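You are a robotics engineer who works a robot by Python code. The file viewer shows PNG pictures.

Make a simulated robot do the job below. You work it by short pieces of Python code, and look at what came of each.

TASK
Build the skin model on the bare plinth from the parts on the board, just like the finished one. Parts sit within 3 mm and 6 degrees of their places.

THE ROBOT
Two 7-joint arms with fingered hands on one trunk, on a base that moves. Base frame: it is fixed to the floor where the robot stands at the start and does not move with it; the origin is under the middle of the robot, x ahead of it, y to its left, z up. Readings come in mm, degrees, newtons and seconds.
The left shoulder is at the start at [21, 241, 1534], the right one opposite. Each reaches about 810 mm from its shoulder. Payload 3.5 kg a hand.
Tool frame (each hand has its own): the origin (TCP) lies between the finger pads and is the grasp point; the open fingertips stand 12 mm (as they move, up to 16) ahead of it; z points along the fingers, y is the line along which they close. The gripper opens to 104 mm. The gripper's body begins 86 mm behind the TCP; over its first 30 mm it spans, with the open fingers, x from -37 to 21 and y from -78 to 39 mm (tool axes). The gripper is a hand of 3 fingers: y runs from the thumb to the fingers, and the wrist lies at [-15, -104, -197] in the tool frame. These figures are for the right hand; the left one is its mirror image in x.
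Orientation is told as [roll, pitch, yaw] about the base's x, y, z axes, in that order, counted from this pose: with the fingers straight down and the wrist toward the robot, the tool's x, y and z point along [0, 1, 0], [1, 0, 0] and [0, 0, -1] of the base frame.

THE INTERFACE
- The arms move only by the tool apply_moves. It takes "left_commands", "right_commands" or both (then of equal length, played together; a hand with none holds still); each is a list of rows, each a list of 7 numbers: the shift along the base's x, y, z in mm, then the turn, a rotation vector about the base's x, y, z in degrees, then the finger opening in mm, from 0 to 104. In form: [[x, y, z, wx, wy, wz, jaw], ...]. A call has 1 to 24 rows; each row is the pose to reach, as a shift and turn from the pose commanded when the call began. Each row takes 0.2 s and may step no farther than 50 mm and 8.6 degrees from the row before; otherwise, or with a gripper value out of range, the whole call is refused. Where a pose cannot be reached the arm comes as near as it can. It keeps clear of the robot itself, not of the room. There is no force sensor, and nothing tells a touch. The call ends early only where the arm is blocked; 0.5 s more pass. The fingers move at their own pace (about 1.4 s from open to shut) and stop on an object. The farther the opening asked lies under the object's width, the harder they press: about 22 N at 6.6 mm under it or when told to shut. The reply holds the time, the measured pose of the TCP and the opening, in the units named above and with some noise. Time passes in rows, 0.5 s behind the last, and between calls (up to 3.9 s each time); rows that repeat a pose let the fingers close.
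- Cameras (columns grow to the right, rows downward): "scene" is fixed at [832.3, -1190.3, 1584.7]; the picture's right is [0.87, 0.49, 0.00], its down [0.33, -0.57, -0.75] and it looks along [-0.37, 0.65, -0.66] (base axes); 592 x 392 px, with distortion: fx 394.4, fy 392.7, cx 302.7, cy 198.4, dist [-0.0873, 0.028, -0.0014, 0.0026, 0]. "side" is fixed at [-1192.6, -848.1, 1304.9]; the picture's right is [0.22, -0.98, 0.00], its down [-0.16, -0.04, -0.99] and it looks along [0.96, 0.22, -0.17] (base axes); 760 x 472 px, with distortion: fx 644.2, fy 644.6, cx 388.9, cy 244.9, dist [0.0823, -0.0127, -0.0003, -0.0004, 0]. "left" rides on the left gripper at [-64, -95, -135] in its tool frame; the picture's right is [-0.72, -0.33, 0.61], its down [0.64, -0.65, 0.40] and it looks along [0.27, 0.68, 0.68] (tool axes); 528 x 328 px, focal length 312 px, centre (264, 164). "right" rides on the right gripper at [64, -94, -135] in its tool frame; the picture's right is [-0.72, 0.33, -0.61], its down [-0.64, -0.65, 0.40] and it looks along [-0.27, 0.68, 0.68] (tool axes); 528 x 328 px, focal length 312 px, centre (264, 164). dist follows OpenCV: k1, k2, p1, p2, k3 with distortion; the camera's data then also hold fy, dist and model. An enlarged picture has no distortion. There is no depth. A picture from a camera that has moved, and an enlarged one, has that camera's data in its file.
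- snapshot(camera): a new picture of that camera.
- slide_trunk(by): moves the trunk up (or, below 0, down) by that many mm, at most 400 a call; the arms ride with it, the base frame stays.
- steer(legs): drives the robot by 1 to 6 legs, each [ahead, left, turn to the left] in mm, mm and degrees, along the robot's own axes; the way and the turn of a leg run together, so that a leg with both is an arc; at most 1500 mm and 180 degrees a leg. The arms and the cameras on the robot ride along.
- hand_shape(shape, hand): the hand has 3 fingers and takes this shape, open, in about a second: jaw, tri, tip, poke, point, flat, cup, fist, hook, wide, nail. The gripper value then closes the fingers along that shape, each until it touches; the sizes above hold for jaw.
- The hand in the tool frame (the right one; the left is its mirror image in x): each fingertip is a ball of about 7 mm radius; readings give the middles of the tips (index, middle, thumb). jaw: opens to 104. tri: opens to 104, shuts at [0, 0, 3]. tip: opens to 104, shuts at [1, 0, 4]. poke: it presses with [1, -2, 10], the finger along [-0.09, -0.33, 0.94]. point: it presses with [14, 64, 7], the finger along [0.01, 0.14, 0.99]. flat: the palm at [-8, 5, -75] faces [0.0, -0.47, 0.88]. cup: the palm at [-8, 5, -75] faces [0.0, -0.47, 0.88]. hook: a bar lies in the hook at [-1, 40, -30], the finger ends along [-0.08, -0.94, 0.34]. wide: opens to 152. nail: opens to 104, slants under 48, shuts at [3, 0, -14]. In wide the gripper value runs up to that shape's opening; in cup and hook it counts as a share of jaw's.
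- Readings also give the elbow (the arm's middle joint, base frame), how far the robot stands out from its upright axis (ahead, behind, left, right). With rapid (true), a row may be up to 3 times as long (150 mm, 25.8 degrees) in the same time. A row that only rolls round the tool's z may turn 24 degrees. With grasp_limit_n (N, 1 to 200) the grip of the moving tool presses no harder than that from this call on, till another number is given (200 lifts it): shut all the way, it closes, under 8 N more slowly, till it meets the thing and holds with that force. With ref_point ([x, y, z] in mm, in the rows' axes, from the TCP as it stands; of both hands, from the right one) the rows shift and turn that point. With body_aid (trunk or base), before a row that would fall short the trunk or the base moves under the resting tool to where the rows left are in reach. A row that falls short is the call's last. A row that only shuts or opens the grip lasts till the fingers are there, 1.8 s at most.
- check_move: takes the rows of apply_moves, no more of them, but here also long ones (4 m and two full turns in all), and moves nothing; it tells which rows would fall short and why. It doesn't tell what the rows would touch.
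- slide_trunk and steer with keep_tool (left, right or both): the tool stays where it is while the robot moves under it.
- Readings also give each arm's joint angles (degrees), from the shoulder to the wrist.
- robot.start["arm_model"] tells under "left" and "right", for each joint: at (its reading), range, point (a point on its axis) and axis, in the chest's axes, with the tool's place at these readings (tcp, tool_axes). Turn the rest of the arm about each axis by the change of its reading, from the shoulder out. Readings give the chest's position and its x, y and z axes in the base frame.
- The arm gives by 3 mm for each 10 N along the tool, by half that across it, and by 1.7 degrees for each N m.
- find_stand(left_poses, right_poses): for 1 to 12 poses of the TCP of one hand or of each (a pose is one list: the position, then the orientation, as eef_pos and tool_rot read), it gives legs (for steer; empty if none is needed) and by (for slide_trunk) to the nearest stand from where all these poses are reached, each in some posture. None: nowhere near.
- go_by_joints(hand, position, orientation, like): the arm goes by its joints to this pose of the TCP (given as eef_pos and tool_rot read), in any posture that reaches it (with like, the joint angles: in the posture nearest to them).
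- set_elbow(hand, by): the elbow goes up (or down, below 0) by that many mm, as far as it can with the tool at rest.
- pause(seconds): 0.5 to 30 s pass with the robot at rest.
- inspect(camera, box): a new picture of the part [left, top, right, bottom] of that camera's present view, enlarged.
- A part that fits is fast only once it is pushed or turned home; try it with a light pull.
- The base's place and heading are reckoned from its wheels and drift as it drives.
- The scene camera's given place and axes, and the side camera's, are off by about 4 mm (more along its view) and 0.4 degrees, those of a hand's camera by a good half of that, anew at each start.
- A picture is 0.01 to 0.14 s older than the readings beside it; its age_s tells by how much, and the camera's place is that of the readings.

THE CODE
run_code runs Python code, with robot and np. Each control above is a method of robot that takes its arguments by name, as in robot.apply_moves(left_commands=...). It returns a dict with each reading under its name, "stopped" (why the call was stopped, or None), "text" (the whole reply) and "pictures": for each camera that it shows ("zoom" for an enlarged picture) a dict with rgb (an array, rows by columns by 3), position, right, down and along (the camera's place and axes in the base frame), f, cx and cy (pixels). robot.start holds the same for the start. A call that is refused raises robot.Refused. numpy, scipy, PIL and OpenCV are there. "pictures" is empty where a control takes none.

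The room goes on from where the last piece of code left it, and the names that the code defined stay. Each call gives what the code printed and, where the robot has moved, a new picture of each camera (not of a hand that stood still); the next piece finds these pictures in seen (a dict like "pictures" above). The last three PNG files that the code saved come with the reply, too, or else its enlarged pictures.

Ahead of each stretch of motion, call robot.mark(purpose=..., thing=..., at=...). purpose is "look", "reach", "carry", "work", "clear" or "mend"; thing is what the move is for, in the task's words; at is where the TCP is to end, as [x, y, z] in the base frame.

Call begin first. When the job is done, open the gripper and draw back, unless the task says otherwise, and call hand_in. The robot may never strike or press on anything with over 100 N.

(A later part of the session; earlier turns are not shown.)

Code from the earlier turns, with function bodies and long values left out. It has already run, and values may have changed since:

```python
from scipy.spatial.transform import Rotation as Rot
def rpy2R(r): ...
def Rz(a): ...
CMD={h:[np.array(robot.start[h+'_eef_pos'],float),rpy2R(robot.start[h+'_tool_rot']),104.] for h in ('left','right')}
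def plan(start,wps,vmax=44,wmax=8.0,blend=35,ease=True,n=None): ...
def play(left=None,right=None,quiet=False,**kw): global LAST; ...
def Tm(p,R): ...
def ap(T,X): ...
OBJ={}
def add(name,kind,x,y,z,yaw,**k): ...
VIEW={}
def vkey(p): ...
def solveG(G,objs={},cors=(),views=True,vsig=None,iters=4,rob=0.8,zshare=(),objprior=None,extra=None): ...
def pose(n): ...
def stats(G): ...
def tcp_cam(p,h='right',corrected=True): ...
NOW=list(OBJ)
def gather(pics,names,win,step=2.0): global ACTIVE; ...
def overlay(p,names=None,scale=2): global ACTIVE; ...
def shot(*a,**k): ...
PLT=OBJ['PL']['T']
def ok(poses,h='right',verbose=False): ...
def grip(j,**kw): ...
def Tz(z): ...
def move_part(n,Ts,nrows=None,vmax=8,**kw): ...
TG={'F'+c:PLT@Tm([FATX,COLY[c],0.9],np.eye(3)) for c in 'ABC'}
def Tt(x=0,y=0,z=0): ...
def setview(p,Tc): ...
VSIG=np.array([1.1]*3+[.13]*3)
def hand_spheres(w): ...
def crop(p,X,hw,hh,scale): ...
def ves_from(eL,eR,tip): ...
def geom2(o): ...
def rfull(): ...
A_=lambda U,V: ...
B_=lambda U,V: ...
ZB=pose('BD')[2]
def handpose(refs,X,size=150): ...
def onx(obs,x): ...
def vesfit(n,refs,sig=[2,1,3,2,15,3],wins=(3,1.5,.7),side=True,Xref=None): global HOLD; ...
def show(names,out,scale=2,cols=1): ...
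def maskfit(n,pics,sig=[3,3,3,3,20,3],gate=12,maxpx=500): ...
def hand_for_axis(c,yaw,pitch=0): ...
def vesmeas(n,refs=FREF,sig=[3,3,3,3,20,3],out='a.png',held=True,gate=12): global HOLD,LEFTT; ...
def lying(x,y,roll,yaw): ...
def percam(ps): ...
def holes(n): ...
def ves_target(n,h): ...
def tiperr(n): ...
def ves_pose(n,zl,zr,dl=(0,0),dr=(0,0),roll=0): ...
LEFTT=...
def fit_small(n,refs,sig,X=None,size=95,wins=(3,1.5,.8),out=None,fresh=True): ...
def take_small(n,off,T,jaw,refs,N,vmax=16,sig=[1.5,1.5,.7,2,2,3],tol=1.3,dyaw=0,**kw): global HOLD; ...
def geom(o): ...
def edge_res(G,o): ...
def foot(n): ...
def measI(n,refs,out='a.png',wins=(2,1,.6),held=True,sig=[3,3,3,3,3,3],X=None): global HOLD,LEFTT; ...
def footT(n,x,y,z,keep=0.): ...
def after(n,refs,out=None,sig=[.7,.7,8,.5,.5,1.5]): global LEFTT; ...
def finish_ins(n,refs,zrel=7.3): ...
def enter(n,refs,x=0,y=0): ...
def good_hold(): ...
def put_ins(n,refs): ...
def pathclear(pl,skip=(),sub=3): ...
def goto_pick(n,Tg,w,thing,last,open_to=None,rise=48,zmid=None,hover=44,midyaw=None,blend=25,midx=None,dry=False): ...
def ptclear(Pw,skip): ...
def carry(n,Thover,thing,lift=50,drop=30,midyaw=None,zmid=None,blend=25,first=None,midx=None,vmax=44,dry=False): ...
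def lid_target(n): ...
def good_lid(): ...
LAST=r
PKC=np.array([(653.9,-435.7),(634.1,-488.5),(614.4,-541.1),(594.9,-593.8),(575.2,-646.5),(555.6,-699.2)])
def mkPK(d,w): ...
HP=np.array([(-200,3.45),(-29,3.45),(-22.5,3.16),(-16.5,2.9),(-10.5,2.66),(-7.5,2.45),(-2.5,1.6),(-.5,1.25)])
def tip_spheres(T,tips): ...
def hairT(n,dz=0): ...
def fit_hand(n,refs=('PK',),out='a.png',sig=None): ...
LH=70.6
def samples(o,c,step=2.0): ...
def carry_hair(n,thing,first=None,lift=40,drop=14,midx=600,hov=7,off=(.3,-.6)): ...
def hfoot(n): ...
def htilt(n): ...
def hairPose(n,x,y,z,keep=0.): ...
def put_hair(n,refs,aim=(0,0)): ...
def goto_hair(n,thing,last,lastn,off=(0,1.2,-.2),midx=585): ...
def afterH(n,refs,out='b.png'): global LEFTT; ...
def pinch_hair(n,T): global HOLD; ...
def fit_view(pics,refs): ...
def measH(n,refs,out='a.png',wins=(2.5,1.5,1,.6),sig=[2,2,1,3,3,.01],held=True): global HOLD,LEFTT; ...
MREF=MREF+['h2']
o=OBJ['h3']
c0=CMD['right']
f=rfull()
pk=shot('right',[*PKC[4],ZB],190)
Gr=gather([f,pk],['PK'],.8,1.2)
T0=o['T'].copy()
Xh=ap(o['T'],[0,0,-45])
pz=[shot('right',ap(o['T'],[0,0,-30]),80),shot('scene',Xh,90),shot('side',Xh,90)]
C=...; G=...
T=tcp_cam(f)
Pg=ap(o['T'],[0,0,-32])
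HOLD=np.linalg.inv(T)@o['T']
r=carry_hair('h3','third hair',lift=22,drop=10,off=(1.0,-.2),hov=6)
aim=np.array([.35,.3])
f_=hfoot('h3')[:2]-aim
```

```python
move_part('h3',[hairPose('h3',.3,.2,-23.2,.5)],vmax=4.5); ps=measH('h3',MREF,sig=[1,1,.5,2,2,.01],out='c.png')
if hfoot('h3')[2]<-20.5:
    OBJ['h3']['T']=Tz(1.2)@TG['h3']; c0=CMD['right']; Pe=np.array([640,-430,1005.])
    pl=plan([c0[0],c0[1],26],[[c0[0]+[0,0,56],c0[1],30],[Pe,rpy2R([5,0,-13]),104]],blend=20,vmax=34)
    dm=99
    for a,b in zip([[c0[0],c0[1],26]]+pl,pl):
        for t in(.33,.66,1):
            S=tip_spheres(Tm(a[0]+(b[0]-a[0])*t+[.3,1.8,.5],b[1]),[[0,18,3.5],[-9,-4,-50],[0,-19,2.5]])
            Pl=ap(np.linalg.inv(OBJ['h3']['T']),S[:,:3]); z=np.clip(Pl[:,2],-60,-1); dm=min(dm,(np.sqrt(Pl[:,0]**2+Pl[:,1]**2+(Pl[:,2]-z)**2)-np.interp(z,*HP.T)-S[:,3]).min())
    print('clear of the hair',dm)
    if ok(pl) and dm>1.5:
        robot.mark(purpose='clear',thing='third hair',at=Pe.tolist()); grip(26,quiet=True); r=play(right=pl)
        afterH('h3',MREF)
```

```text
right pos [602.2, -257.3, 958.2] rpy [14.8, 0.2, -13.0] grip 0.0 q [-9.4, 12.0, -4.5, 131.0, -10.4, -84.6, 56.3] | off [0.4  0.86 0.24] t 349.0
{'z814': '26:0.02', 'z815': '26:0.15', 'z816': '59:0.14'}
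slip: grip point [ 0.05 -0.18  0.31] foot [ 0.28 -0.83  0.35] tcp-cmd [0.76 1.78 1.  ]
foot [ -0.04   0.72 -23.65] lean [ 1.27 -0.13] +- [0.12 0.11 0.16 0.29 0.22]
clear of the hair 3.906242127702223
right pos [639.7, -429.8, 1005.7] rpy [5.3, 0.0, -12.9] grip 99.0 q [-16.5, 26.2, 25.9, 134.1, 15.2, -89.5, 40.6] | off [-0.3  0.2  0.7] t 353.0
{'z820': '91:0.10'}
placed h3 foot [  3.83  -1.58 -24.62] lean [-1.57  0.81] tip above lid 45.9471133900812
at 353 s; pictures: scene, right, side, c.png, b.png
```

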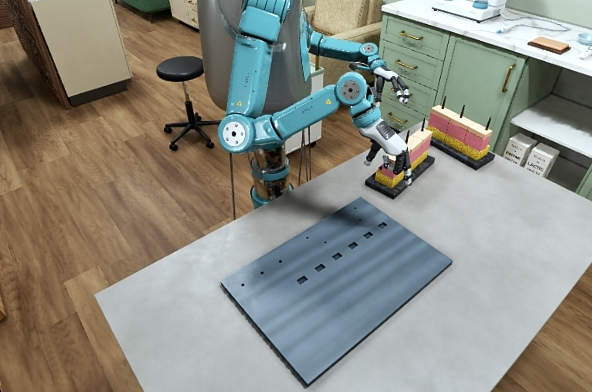

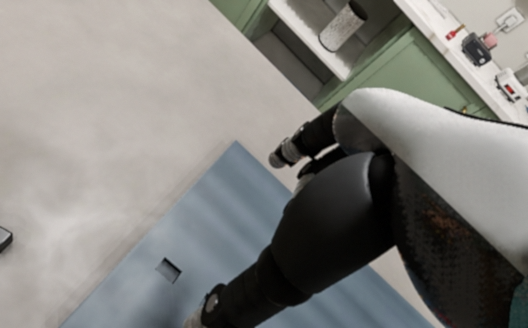

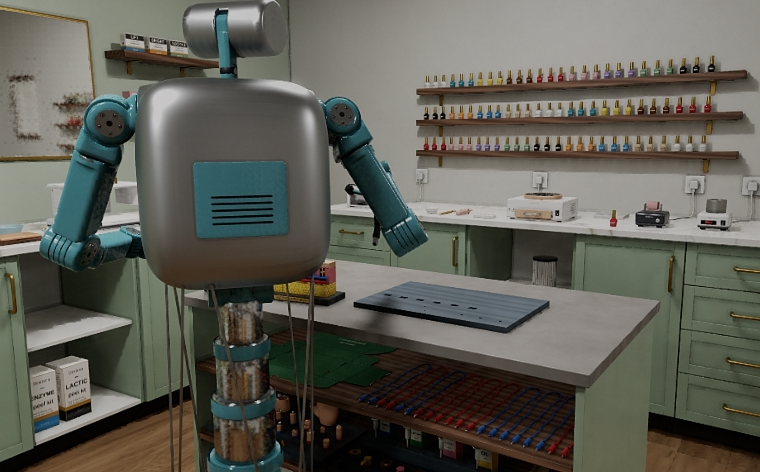

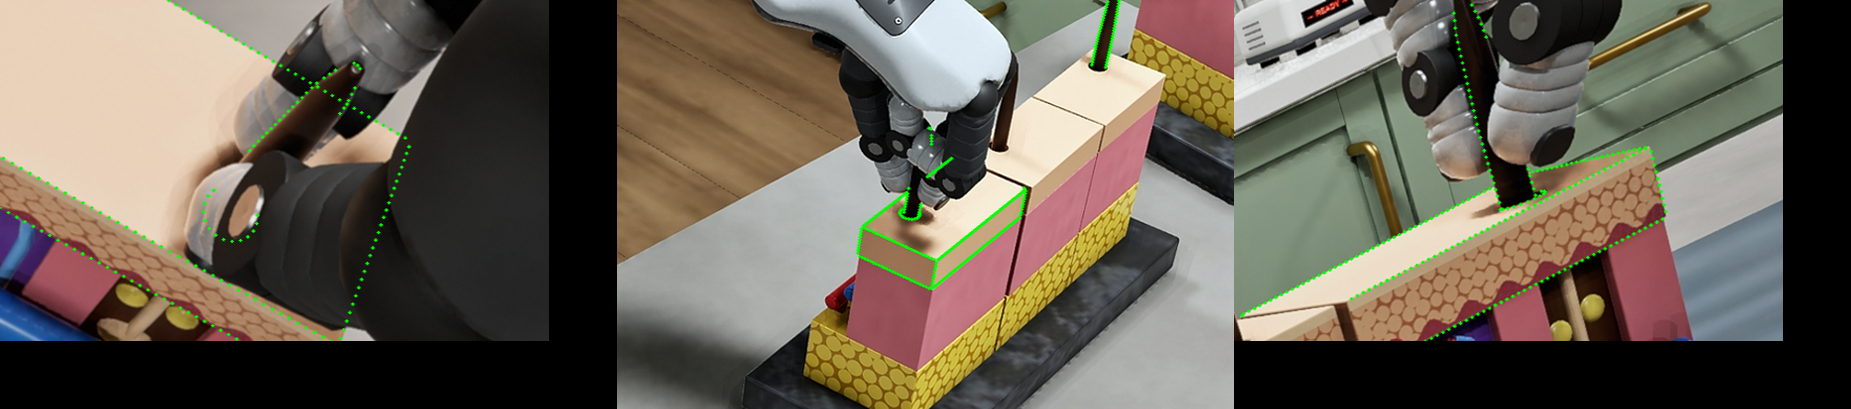

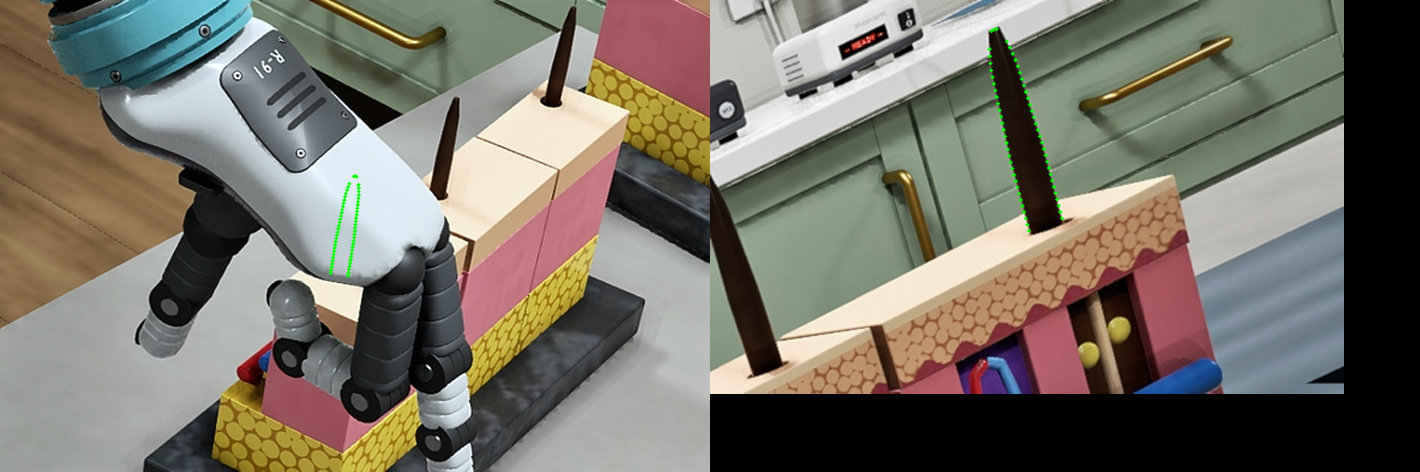

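```python
ALL=['FA','FB','FC','DA','DB','DC','EA','EB','EC','red','blue']
OBJ['h3']['T']=Tz(1.1)@TG['h3']; OBJ['h3']['hand']=None
pl_=[shot('left',PLT[:3,3]+[0,0,65],330)]+[shot('left',ap(PLT,[-5,y,z]),140) for y in(70,0,-70) for z in(35,100)]
ps_=[shot('scene',ap(PLT,[0,45,70]),170),shot('side',ap(PLT,[0,-70,50]),170)]
setview(pl_[0],LEFTT)
for win in(2,1,.6): solveG(gather(pl_,ALL+['PL','h1','h2'],win),rob=1.2,vsig=VSIG*1.5)
T0={n:OBJ[n]['T'].copy() for n in ALL+['h1','h2','h3']}
for win in(1.5,.8,.6):
    G=gather(pl_+ps_[:1],ALL+['PL','h1','h2','h3'],win,1.5); solveG(G,{**{n:[.6,.6,1.5,.5,.5,.6] for n in ALL[:9]},**{n:[.6,.3,1.5,.5,.3,.5] for n in ALL[9:]},**{n:[.4,.4,2,.5,.5,.01] for n in('h1','h2','h3')}},objprior=T0)
stats(G); Pi=np.linalg.inv(PLT); Mi=np.linalg.inv(OBJ['MPL']['T'])
for n in ALL:
    A=Pi@OBJ[n]['T']; B=Mi@OBJ['M'+n]['T']; print(n,np.round(A[:3,3],1),'model',np.round(B[:3,3],1),'diff %.1f'%np.linalg.norm(A[:3,3]-B[:3,3]),'angles',np.round(Rot.from_matrix(A[:3,:3]).as_euler('xyz',degrees=True),1))
for n in('h1','h2','h3'): print(n,np.round(ap(Pi,OBJ[n]['T'][:3,3]),1),'foot',hfoot(n),'lean',htilt(n))
show([np.asarray(pl_[0]['rgb']),np.asarray(ps_[0]['rgb']),np.asarray(shot('scene',ap(OBJ['MPL']['T'],[0,0,60]),300)['rgb'])],'a.png',1,3)
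show([np.asarray(p['rgb']) for p in (pl_[2],pl_[4],pl_[6],pl_[1],pl_[3],pl_[5])],'b.png',1,3)
G=gather([shot('scene',ap(OBJ['MPL']['T'],[0,0,60]),260)],['MPL','MEA','MEB','MEC','MFA','MFB','MFC'],1.5); solveG(G,iters=1,views=False); print('finished model residual',[(g['o'],round(float(np.median(np.abs(g['r']/g['sc']))),2)) for g in G])
```

```text
{'z822': '1949:0.17', 'z823': '698:0.08', 'z824': '503:0.07', 'z825': '612:0.07', 'z826': '468:0.05', 'z827': '611:0.07', 'z828': '445:0.05', 'z829': '1022:0.08'}
FA [-0.3 75.   0.9] model [-1.  75.3  0. ] diff 1.2 angles [-0.1 -0.7  0. ]
FB [-0.1  7.2  0.9] model [-0.9  8.2  0. ] diff 1.5 angles [0.1 0.  0.7]
FC [ -0.5 -67.2   1.2] model [ -1.1 -66.9   0. ] diff 1.4 angles [ 0.5 -0.3  0.5]
DA [ 9.1 75.3 35.1] model [ 9.1 75.2 34. ] diff 1.1 angles [0.2 0.3 0.2]
DB [ 9.8  8.1 34.9] model [ 9.3  8.5 34. ] diff 1.1 angles [0.  0.5 1. ]
DC [  9.6 -67.9  35. ] model [  8.9 -66.9  34. ] diff 1.6 angles [-0.  -0.2 -0.3]
EA [ 9.7 75.5 83.1] model [ 8.9 74.8 82. ] diff 1.5 angles [-0.1 -0.3  0.5]
EB [10.3  7.8 83. ] model [ 8.8  8.2 82. ] diff 1.9 angles [ 0.  -0.3  0.8]
EC [  9.1 -68.7  83. ] model [  8.7 -67.1  82. ] diff 1.9 angles [-0.  -0.3 -0.4]
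red [-24.6  -0.2  44. ] model [-25.9   0.1  43.1] diff 1.6 angles [ 0.   1.7 -0.1]
blue [-16.   -0.5  54.1] model [-16.3   0.   53. ] diff 1.2 angles [-0.   0.   0.2]
h1 [ -0.1  91.1 145.2] foot [  0.7    0.09 -23.96] lean [-0.35  0.18]
h2 [  0.8  -7.3 145. ] foot [  0.81  -0.64 -24.25] lean [-0.48  0.1 ]
h3 [ -0.5 -82.8 143.9] foot [  1.07   0.51 -25.4 ] lean [-0.4  -0.14]
finished model residual [('MPL', 0.53), ('MEA', 1.08), ('MEB', 0.94), ('MEC', 0.89), ('MFA', 1.04), ('MFB', 1.06), ('MFC', 1.05)]
at 353 s; pictures: a.png, b.png
```

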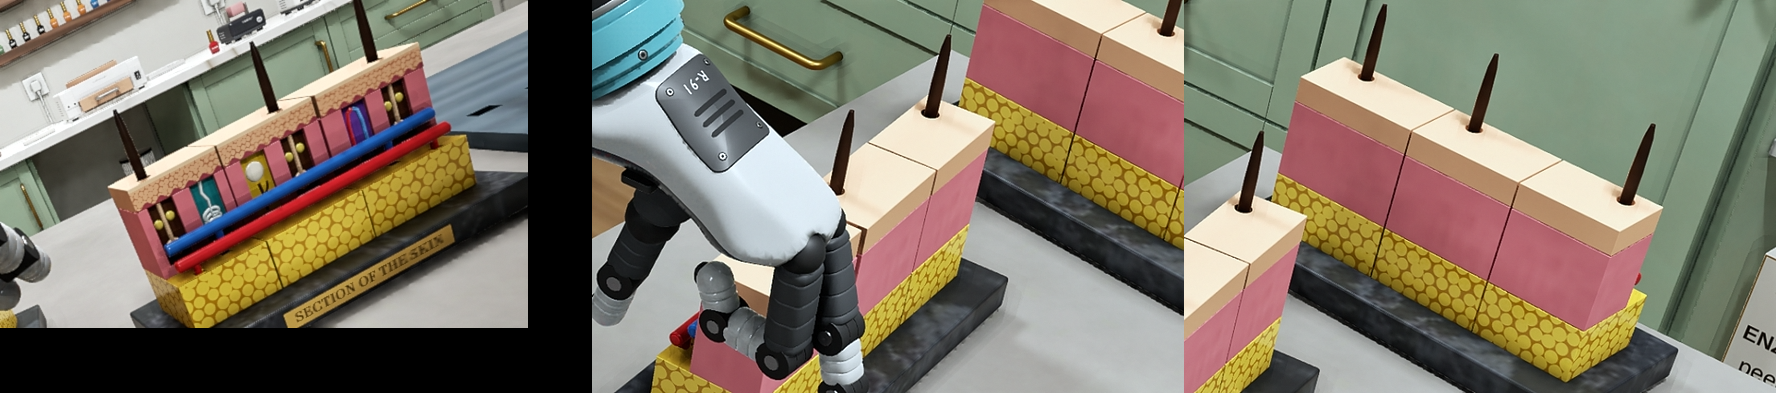

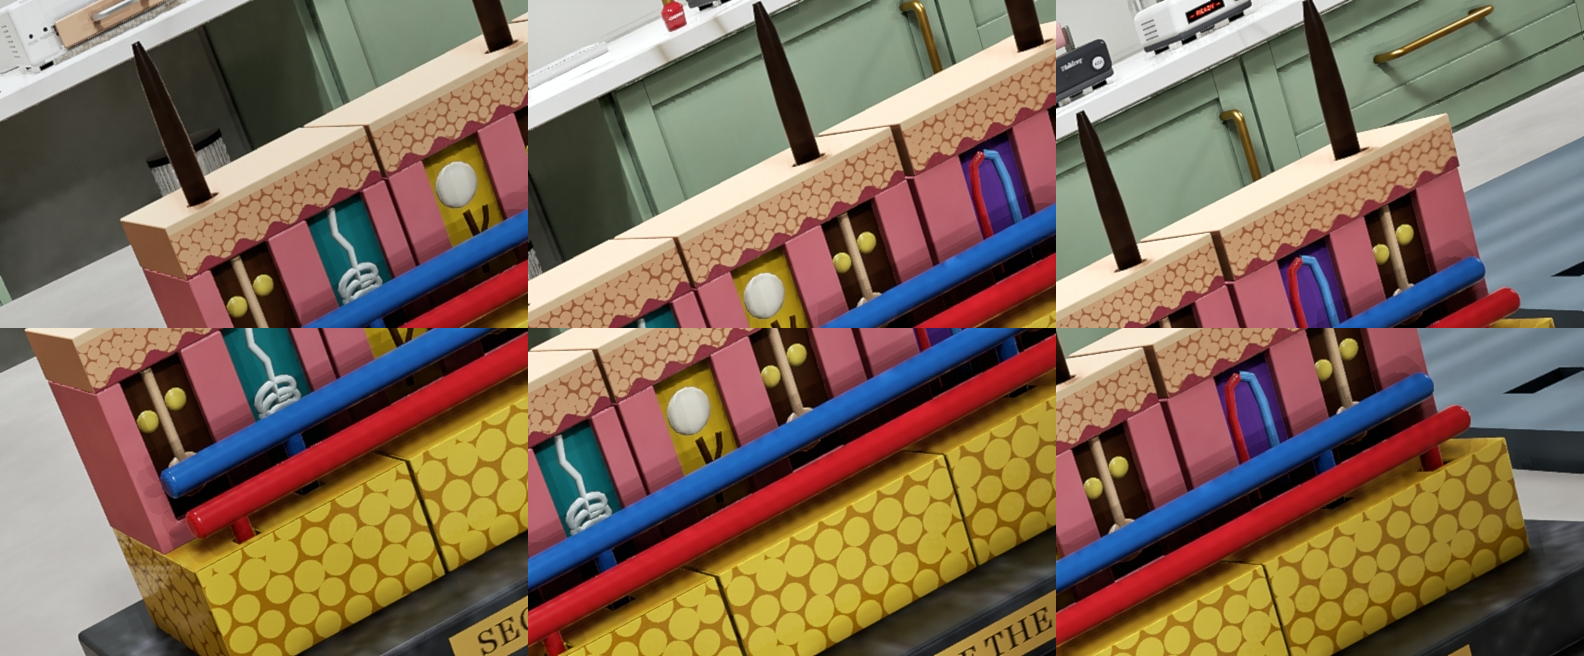

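```python
p=shot('scene',ap(OBJ['MEB']['T'],[0,0,0]),220); T0={n:OBJ[n]['T'].copy() for n in('MEA','MEB','MEC')}
for win in(2.5,1.2,.7): G=gather([p],list(T0),win,1.5); solveG(G,{n:[2,2,.01,.01,.01,.5] for n in T0},objprior=T0)
stats(G)
for m,e_ in(('Mh1','MEA'),('Mh2','MEB'),('Mh3','MEC')):
    P=ap(OBJ[e_]['T'],[-9.55,OBJ[e_]['hy'],16]); add(m,'hair',*(P+[0,0,46]),0); OBJ[m].update(prof=True,L=44); geom(OBJ[m]); NOW.append(m)
    q=shot('scene',P+[0,0,25],90); t0=OBJ[m]['T'].copy()
    for win in(3,1.5,.7): G=gather([q],[m],win,1.0); solveG(G,{m:[.2,.2,4,.3,.3,.01]},objprior={m:t0})
    print(m,'tip above lid %.1f'%(OBJ[m]['T'][2,3]-P[2]))
a=np.asarray(robot.start['pictures']['scene']['rgb']); b=np.asarray(robot.snapshot(camera='scene')['pictures']['scene']['rgb'])
c_=np.asarray(robot.start['pictures']['side']['rgb']); d_=np.asarray(robot.snapshot(camera='side')['pictures']['side']['rgb'])
show([a,b,c_,d_],'a.png',1,2)
```

```text
{'z833': '691:0.23'}
Mh1 tip above lid 46.8
Mh2 tip above lid 46.8
Mh3 tip above lid 46.9
at 353 s; pictures: a.png
```

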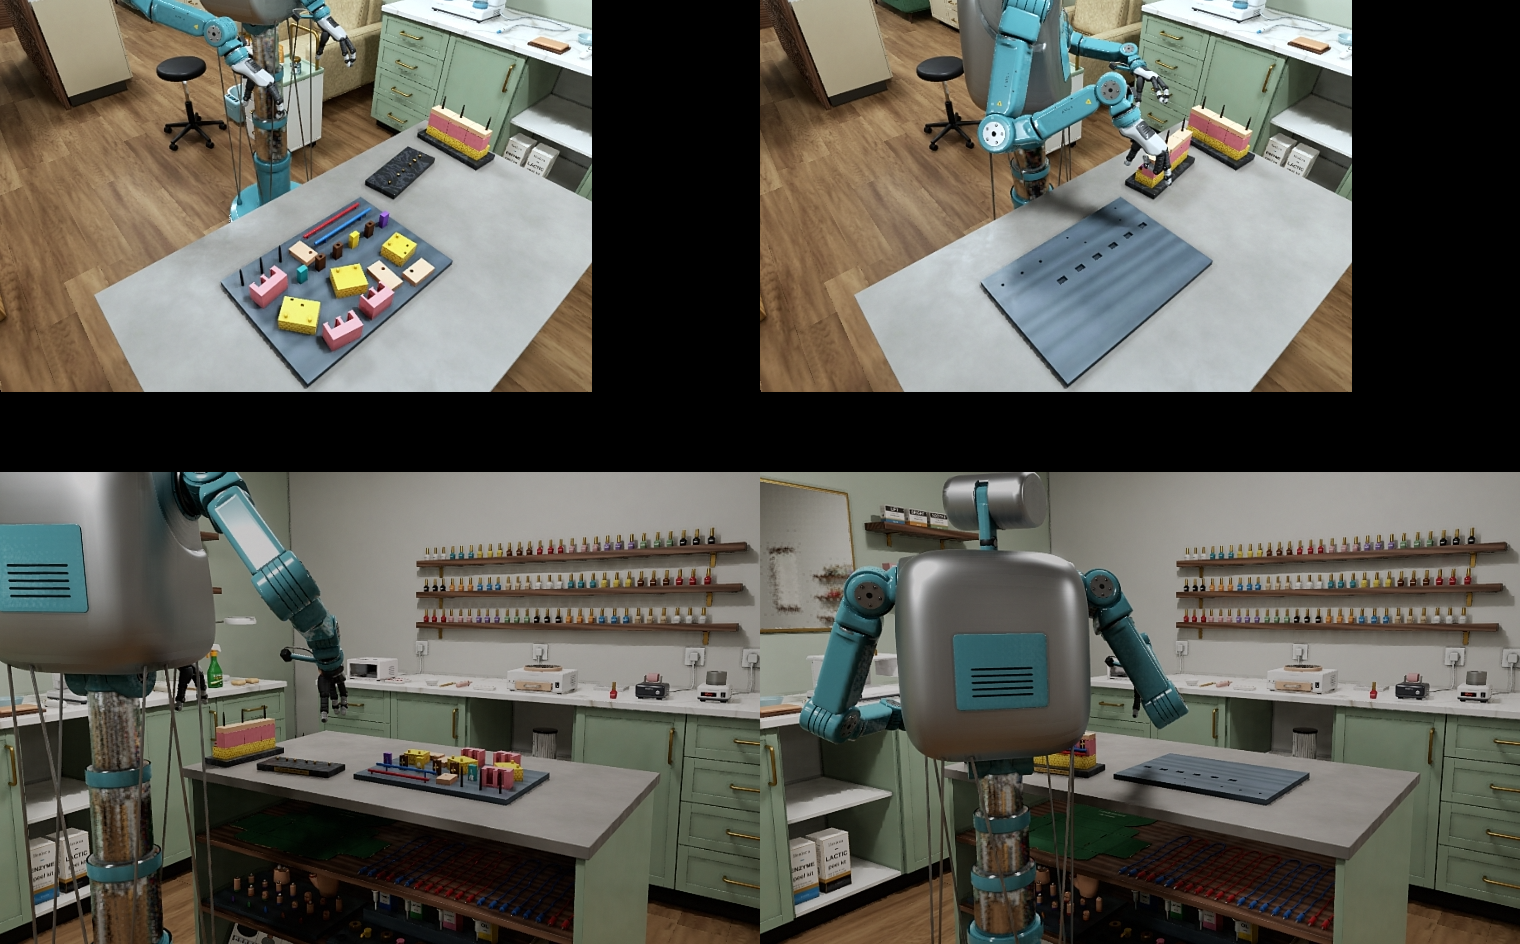

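Request:
hand_in()

```text
Handed in.
```

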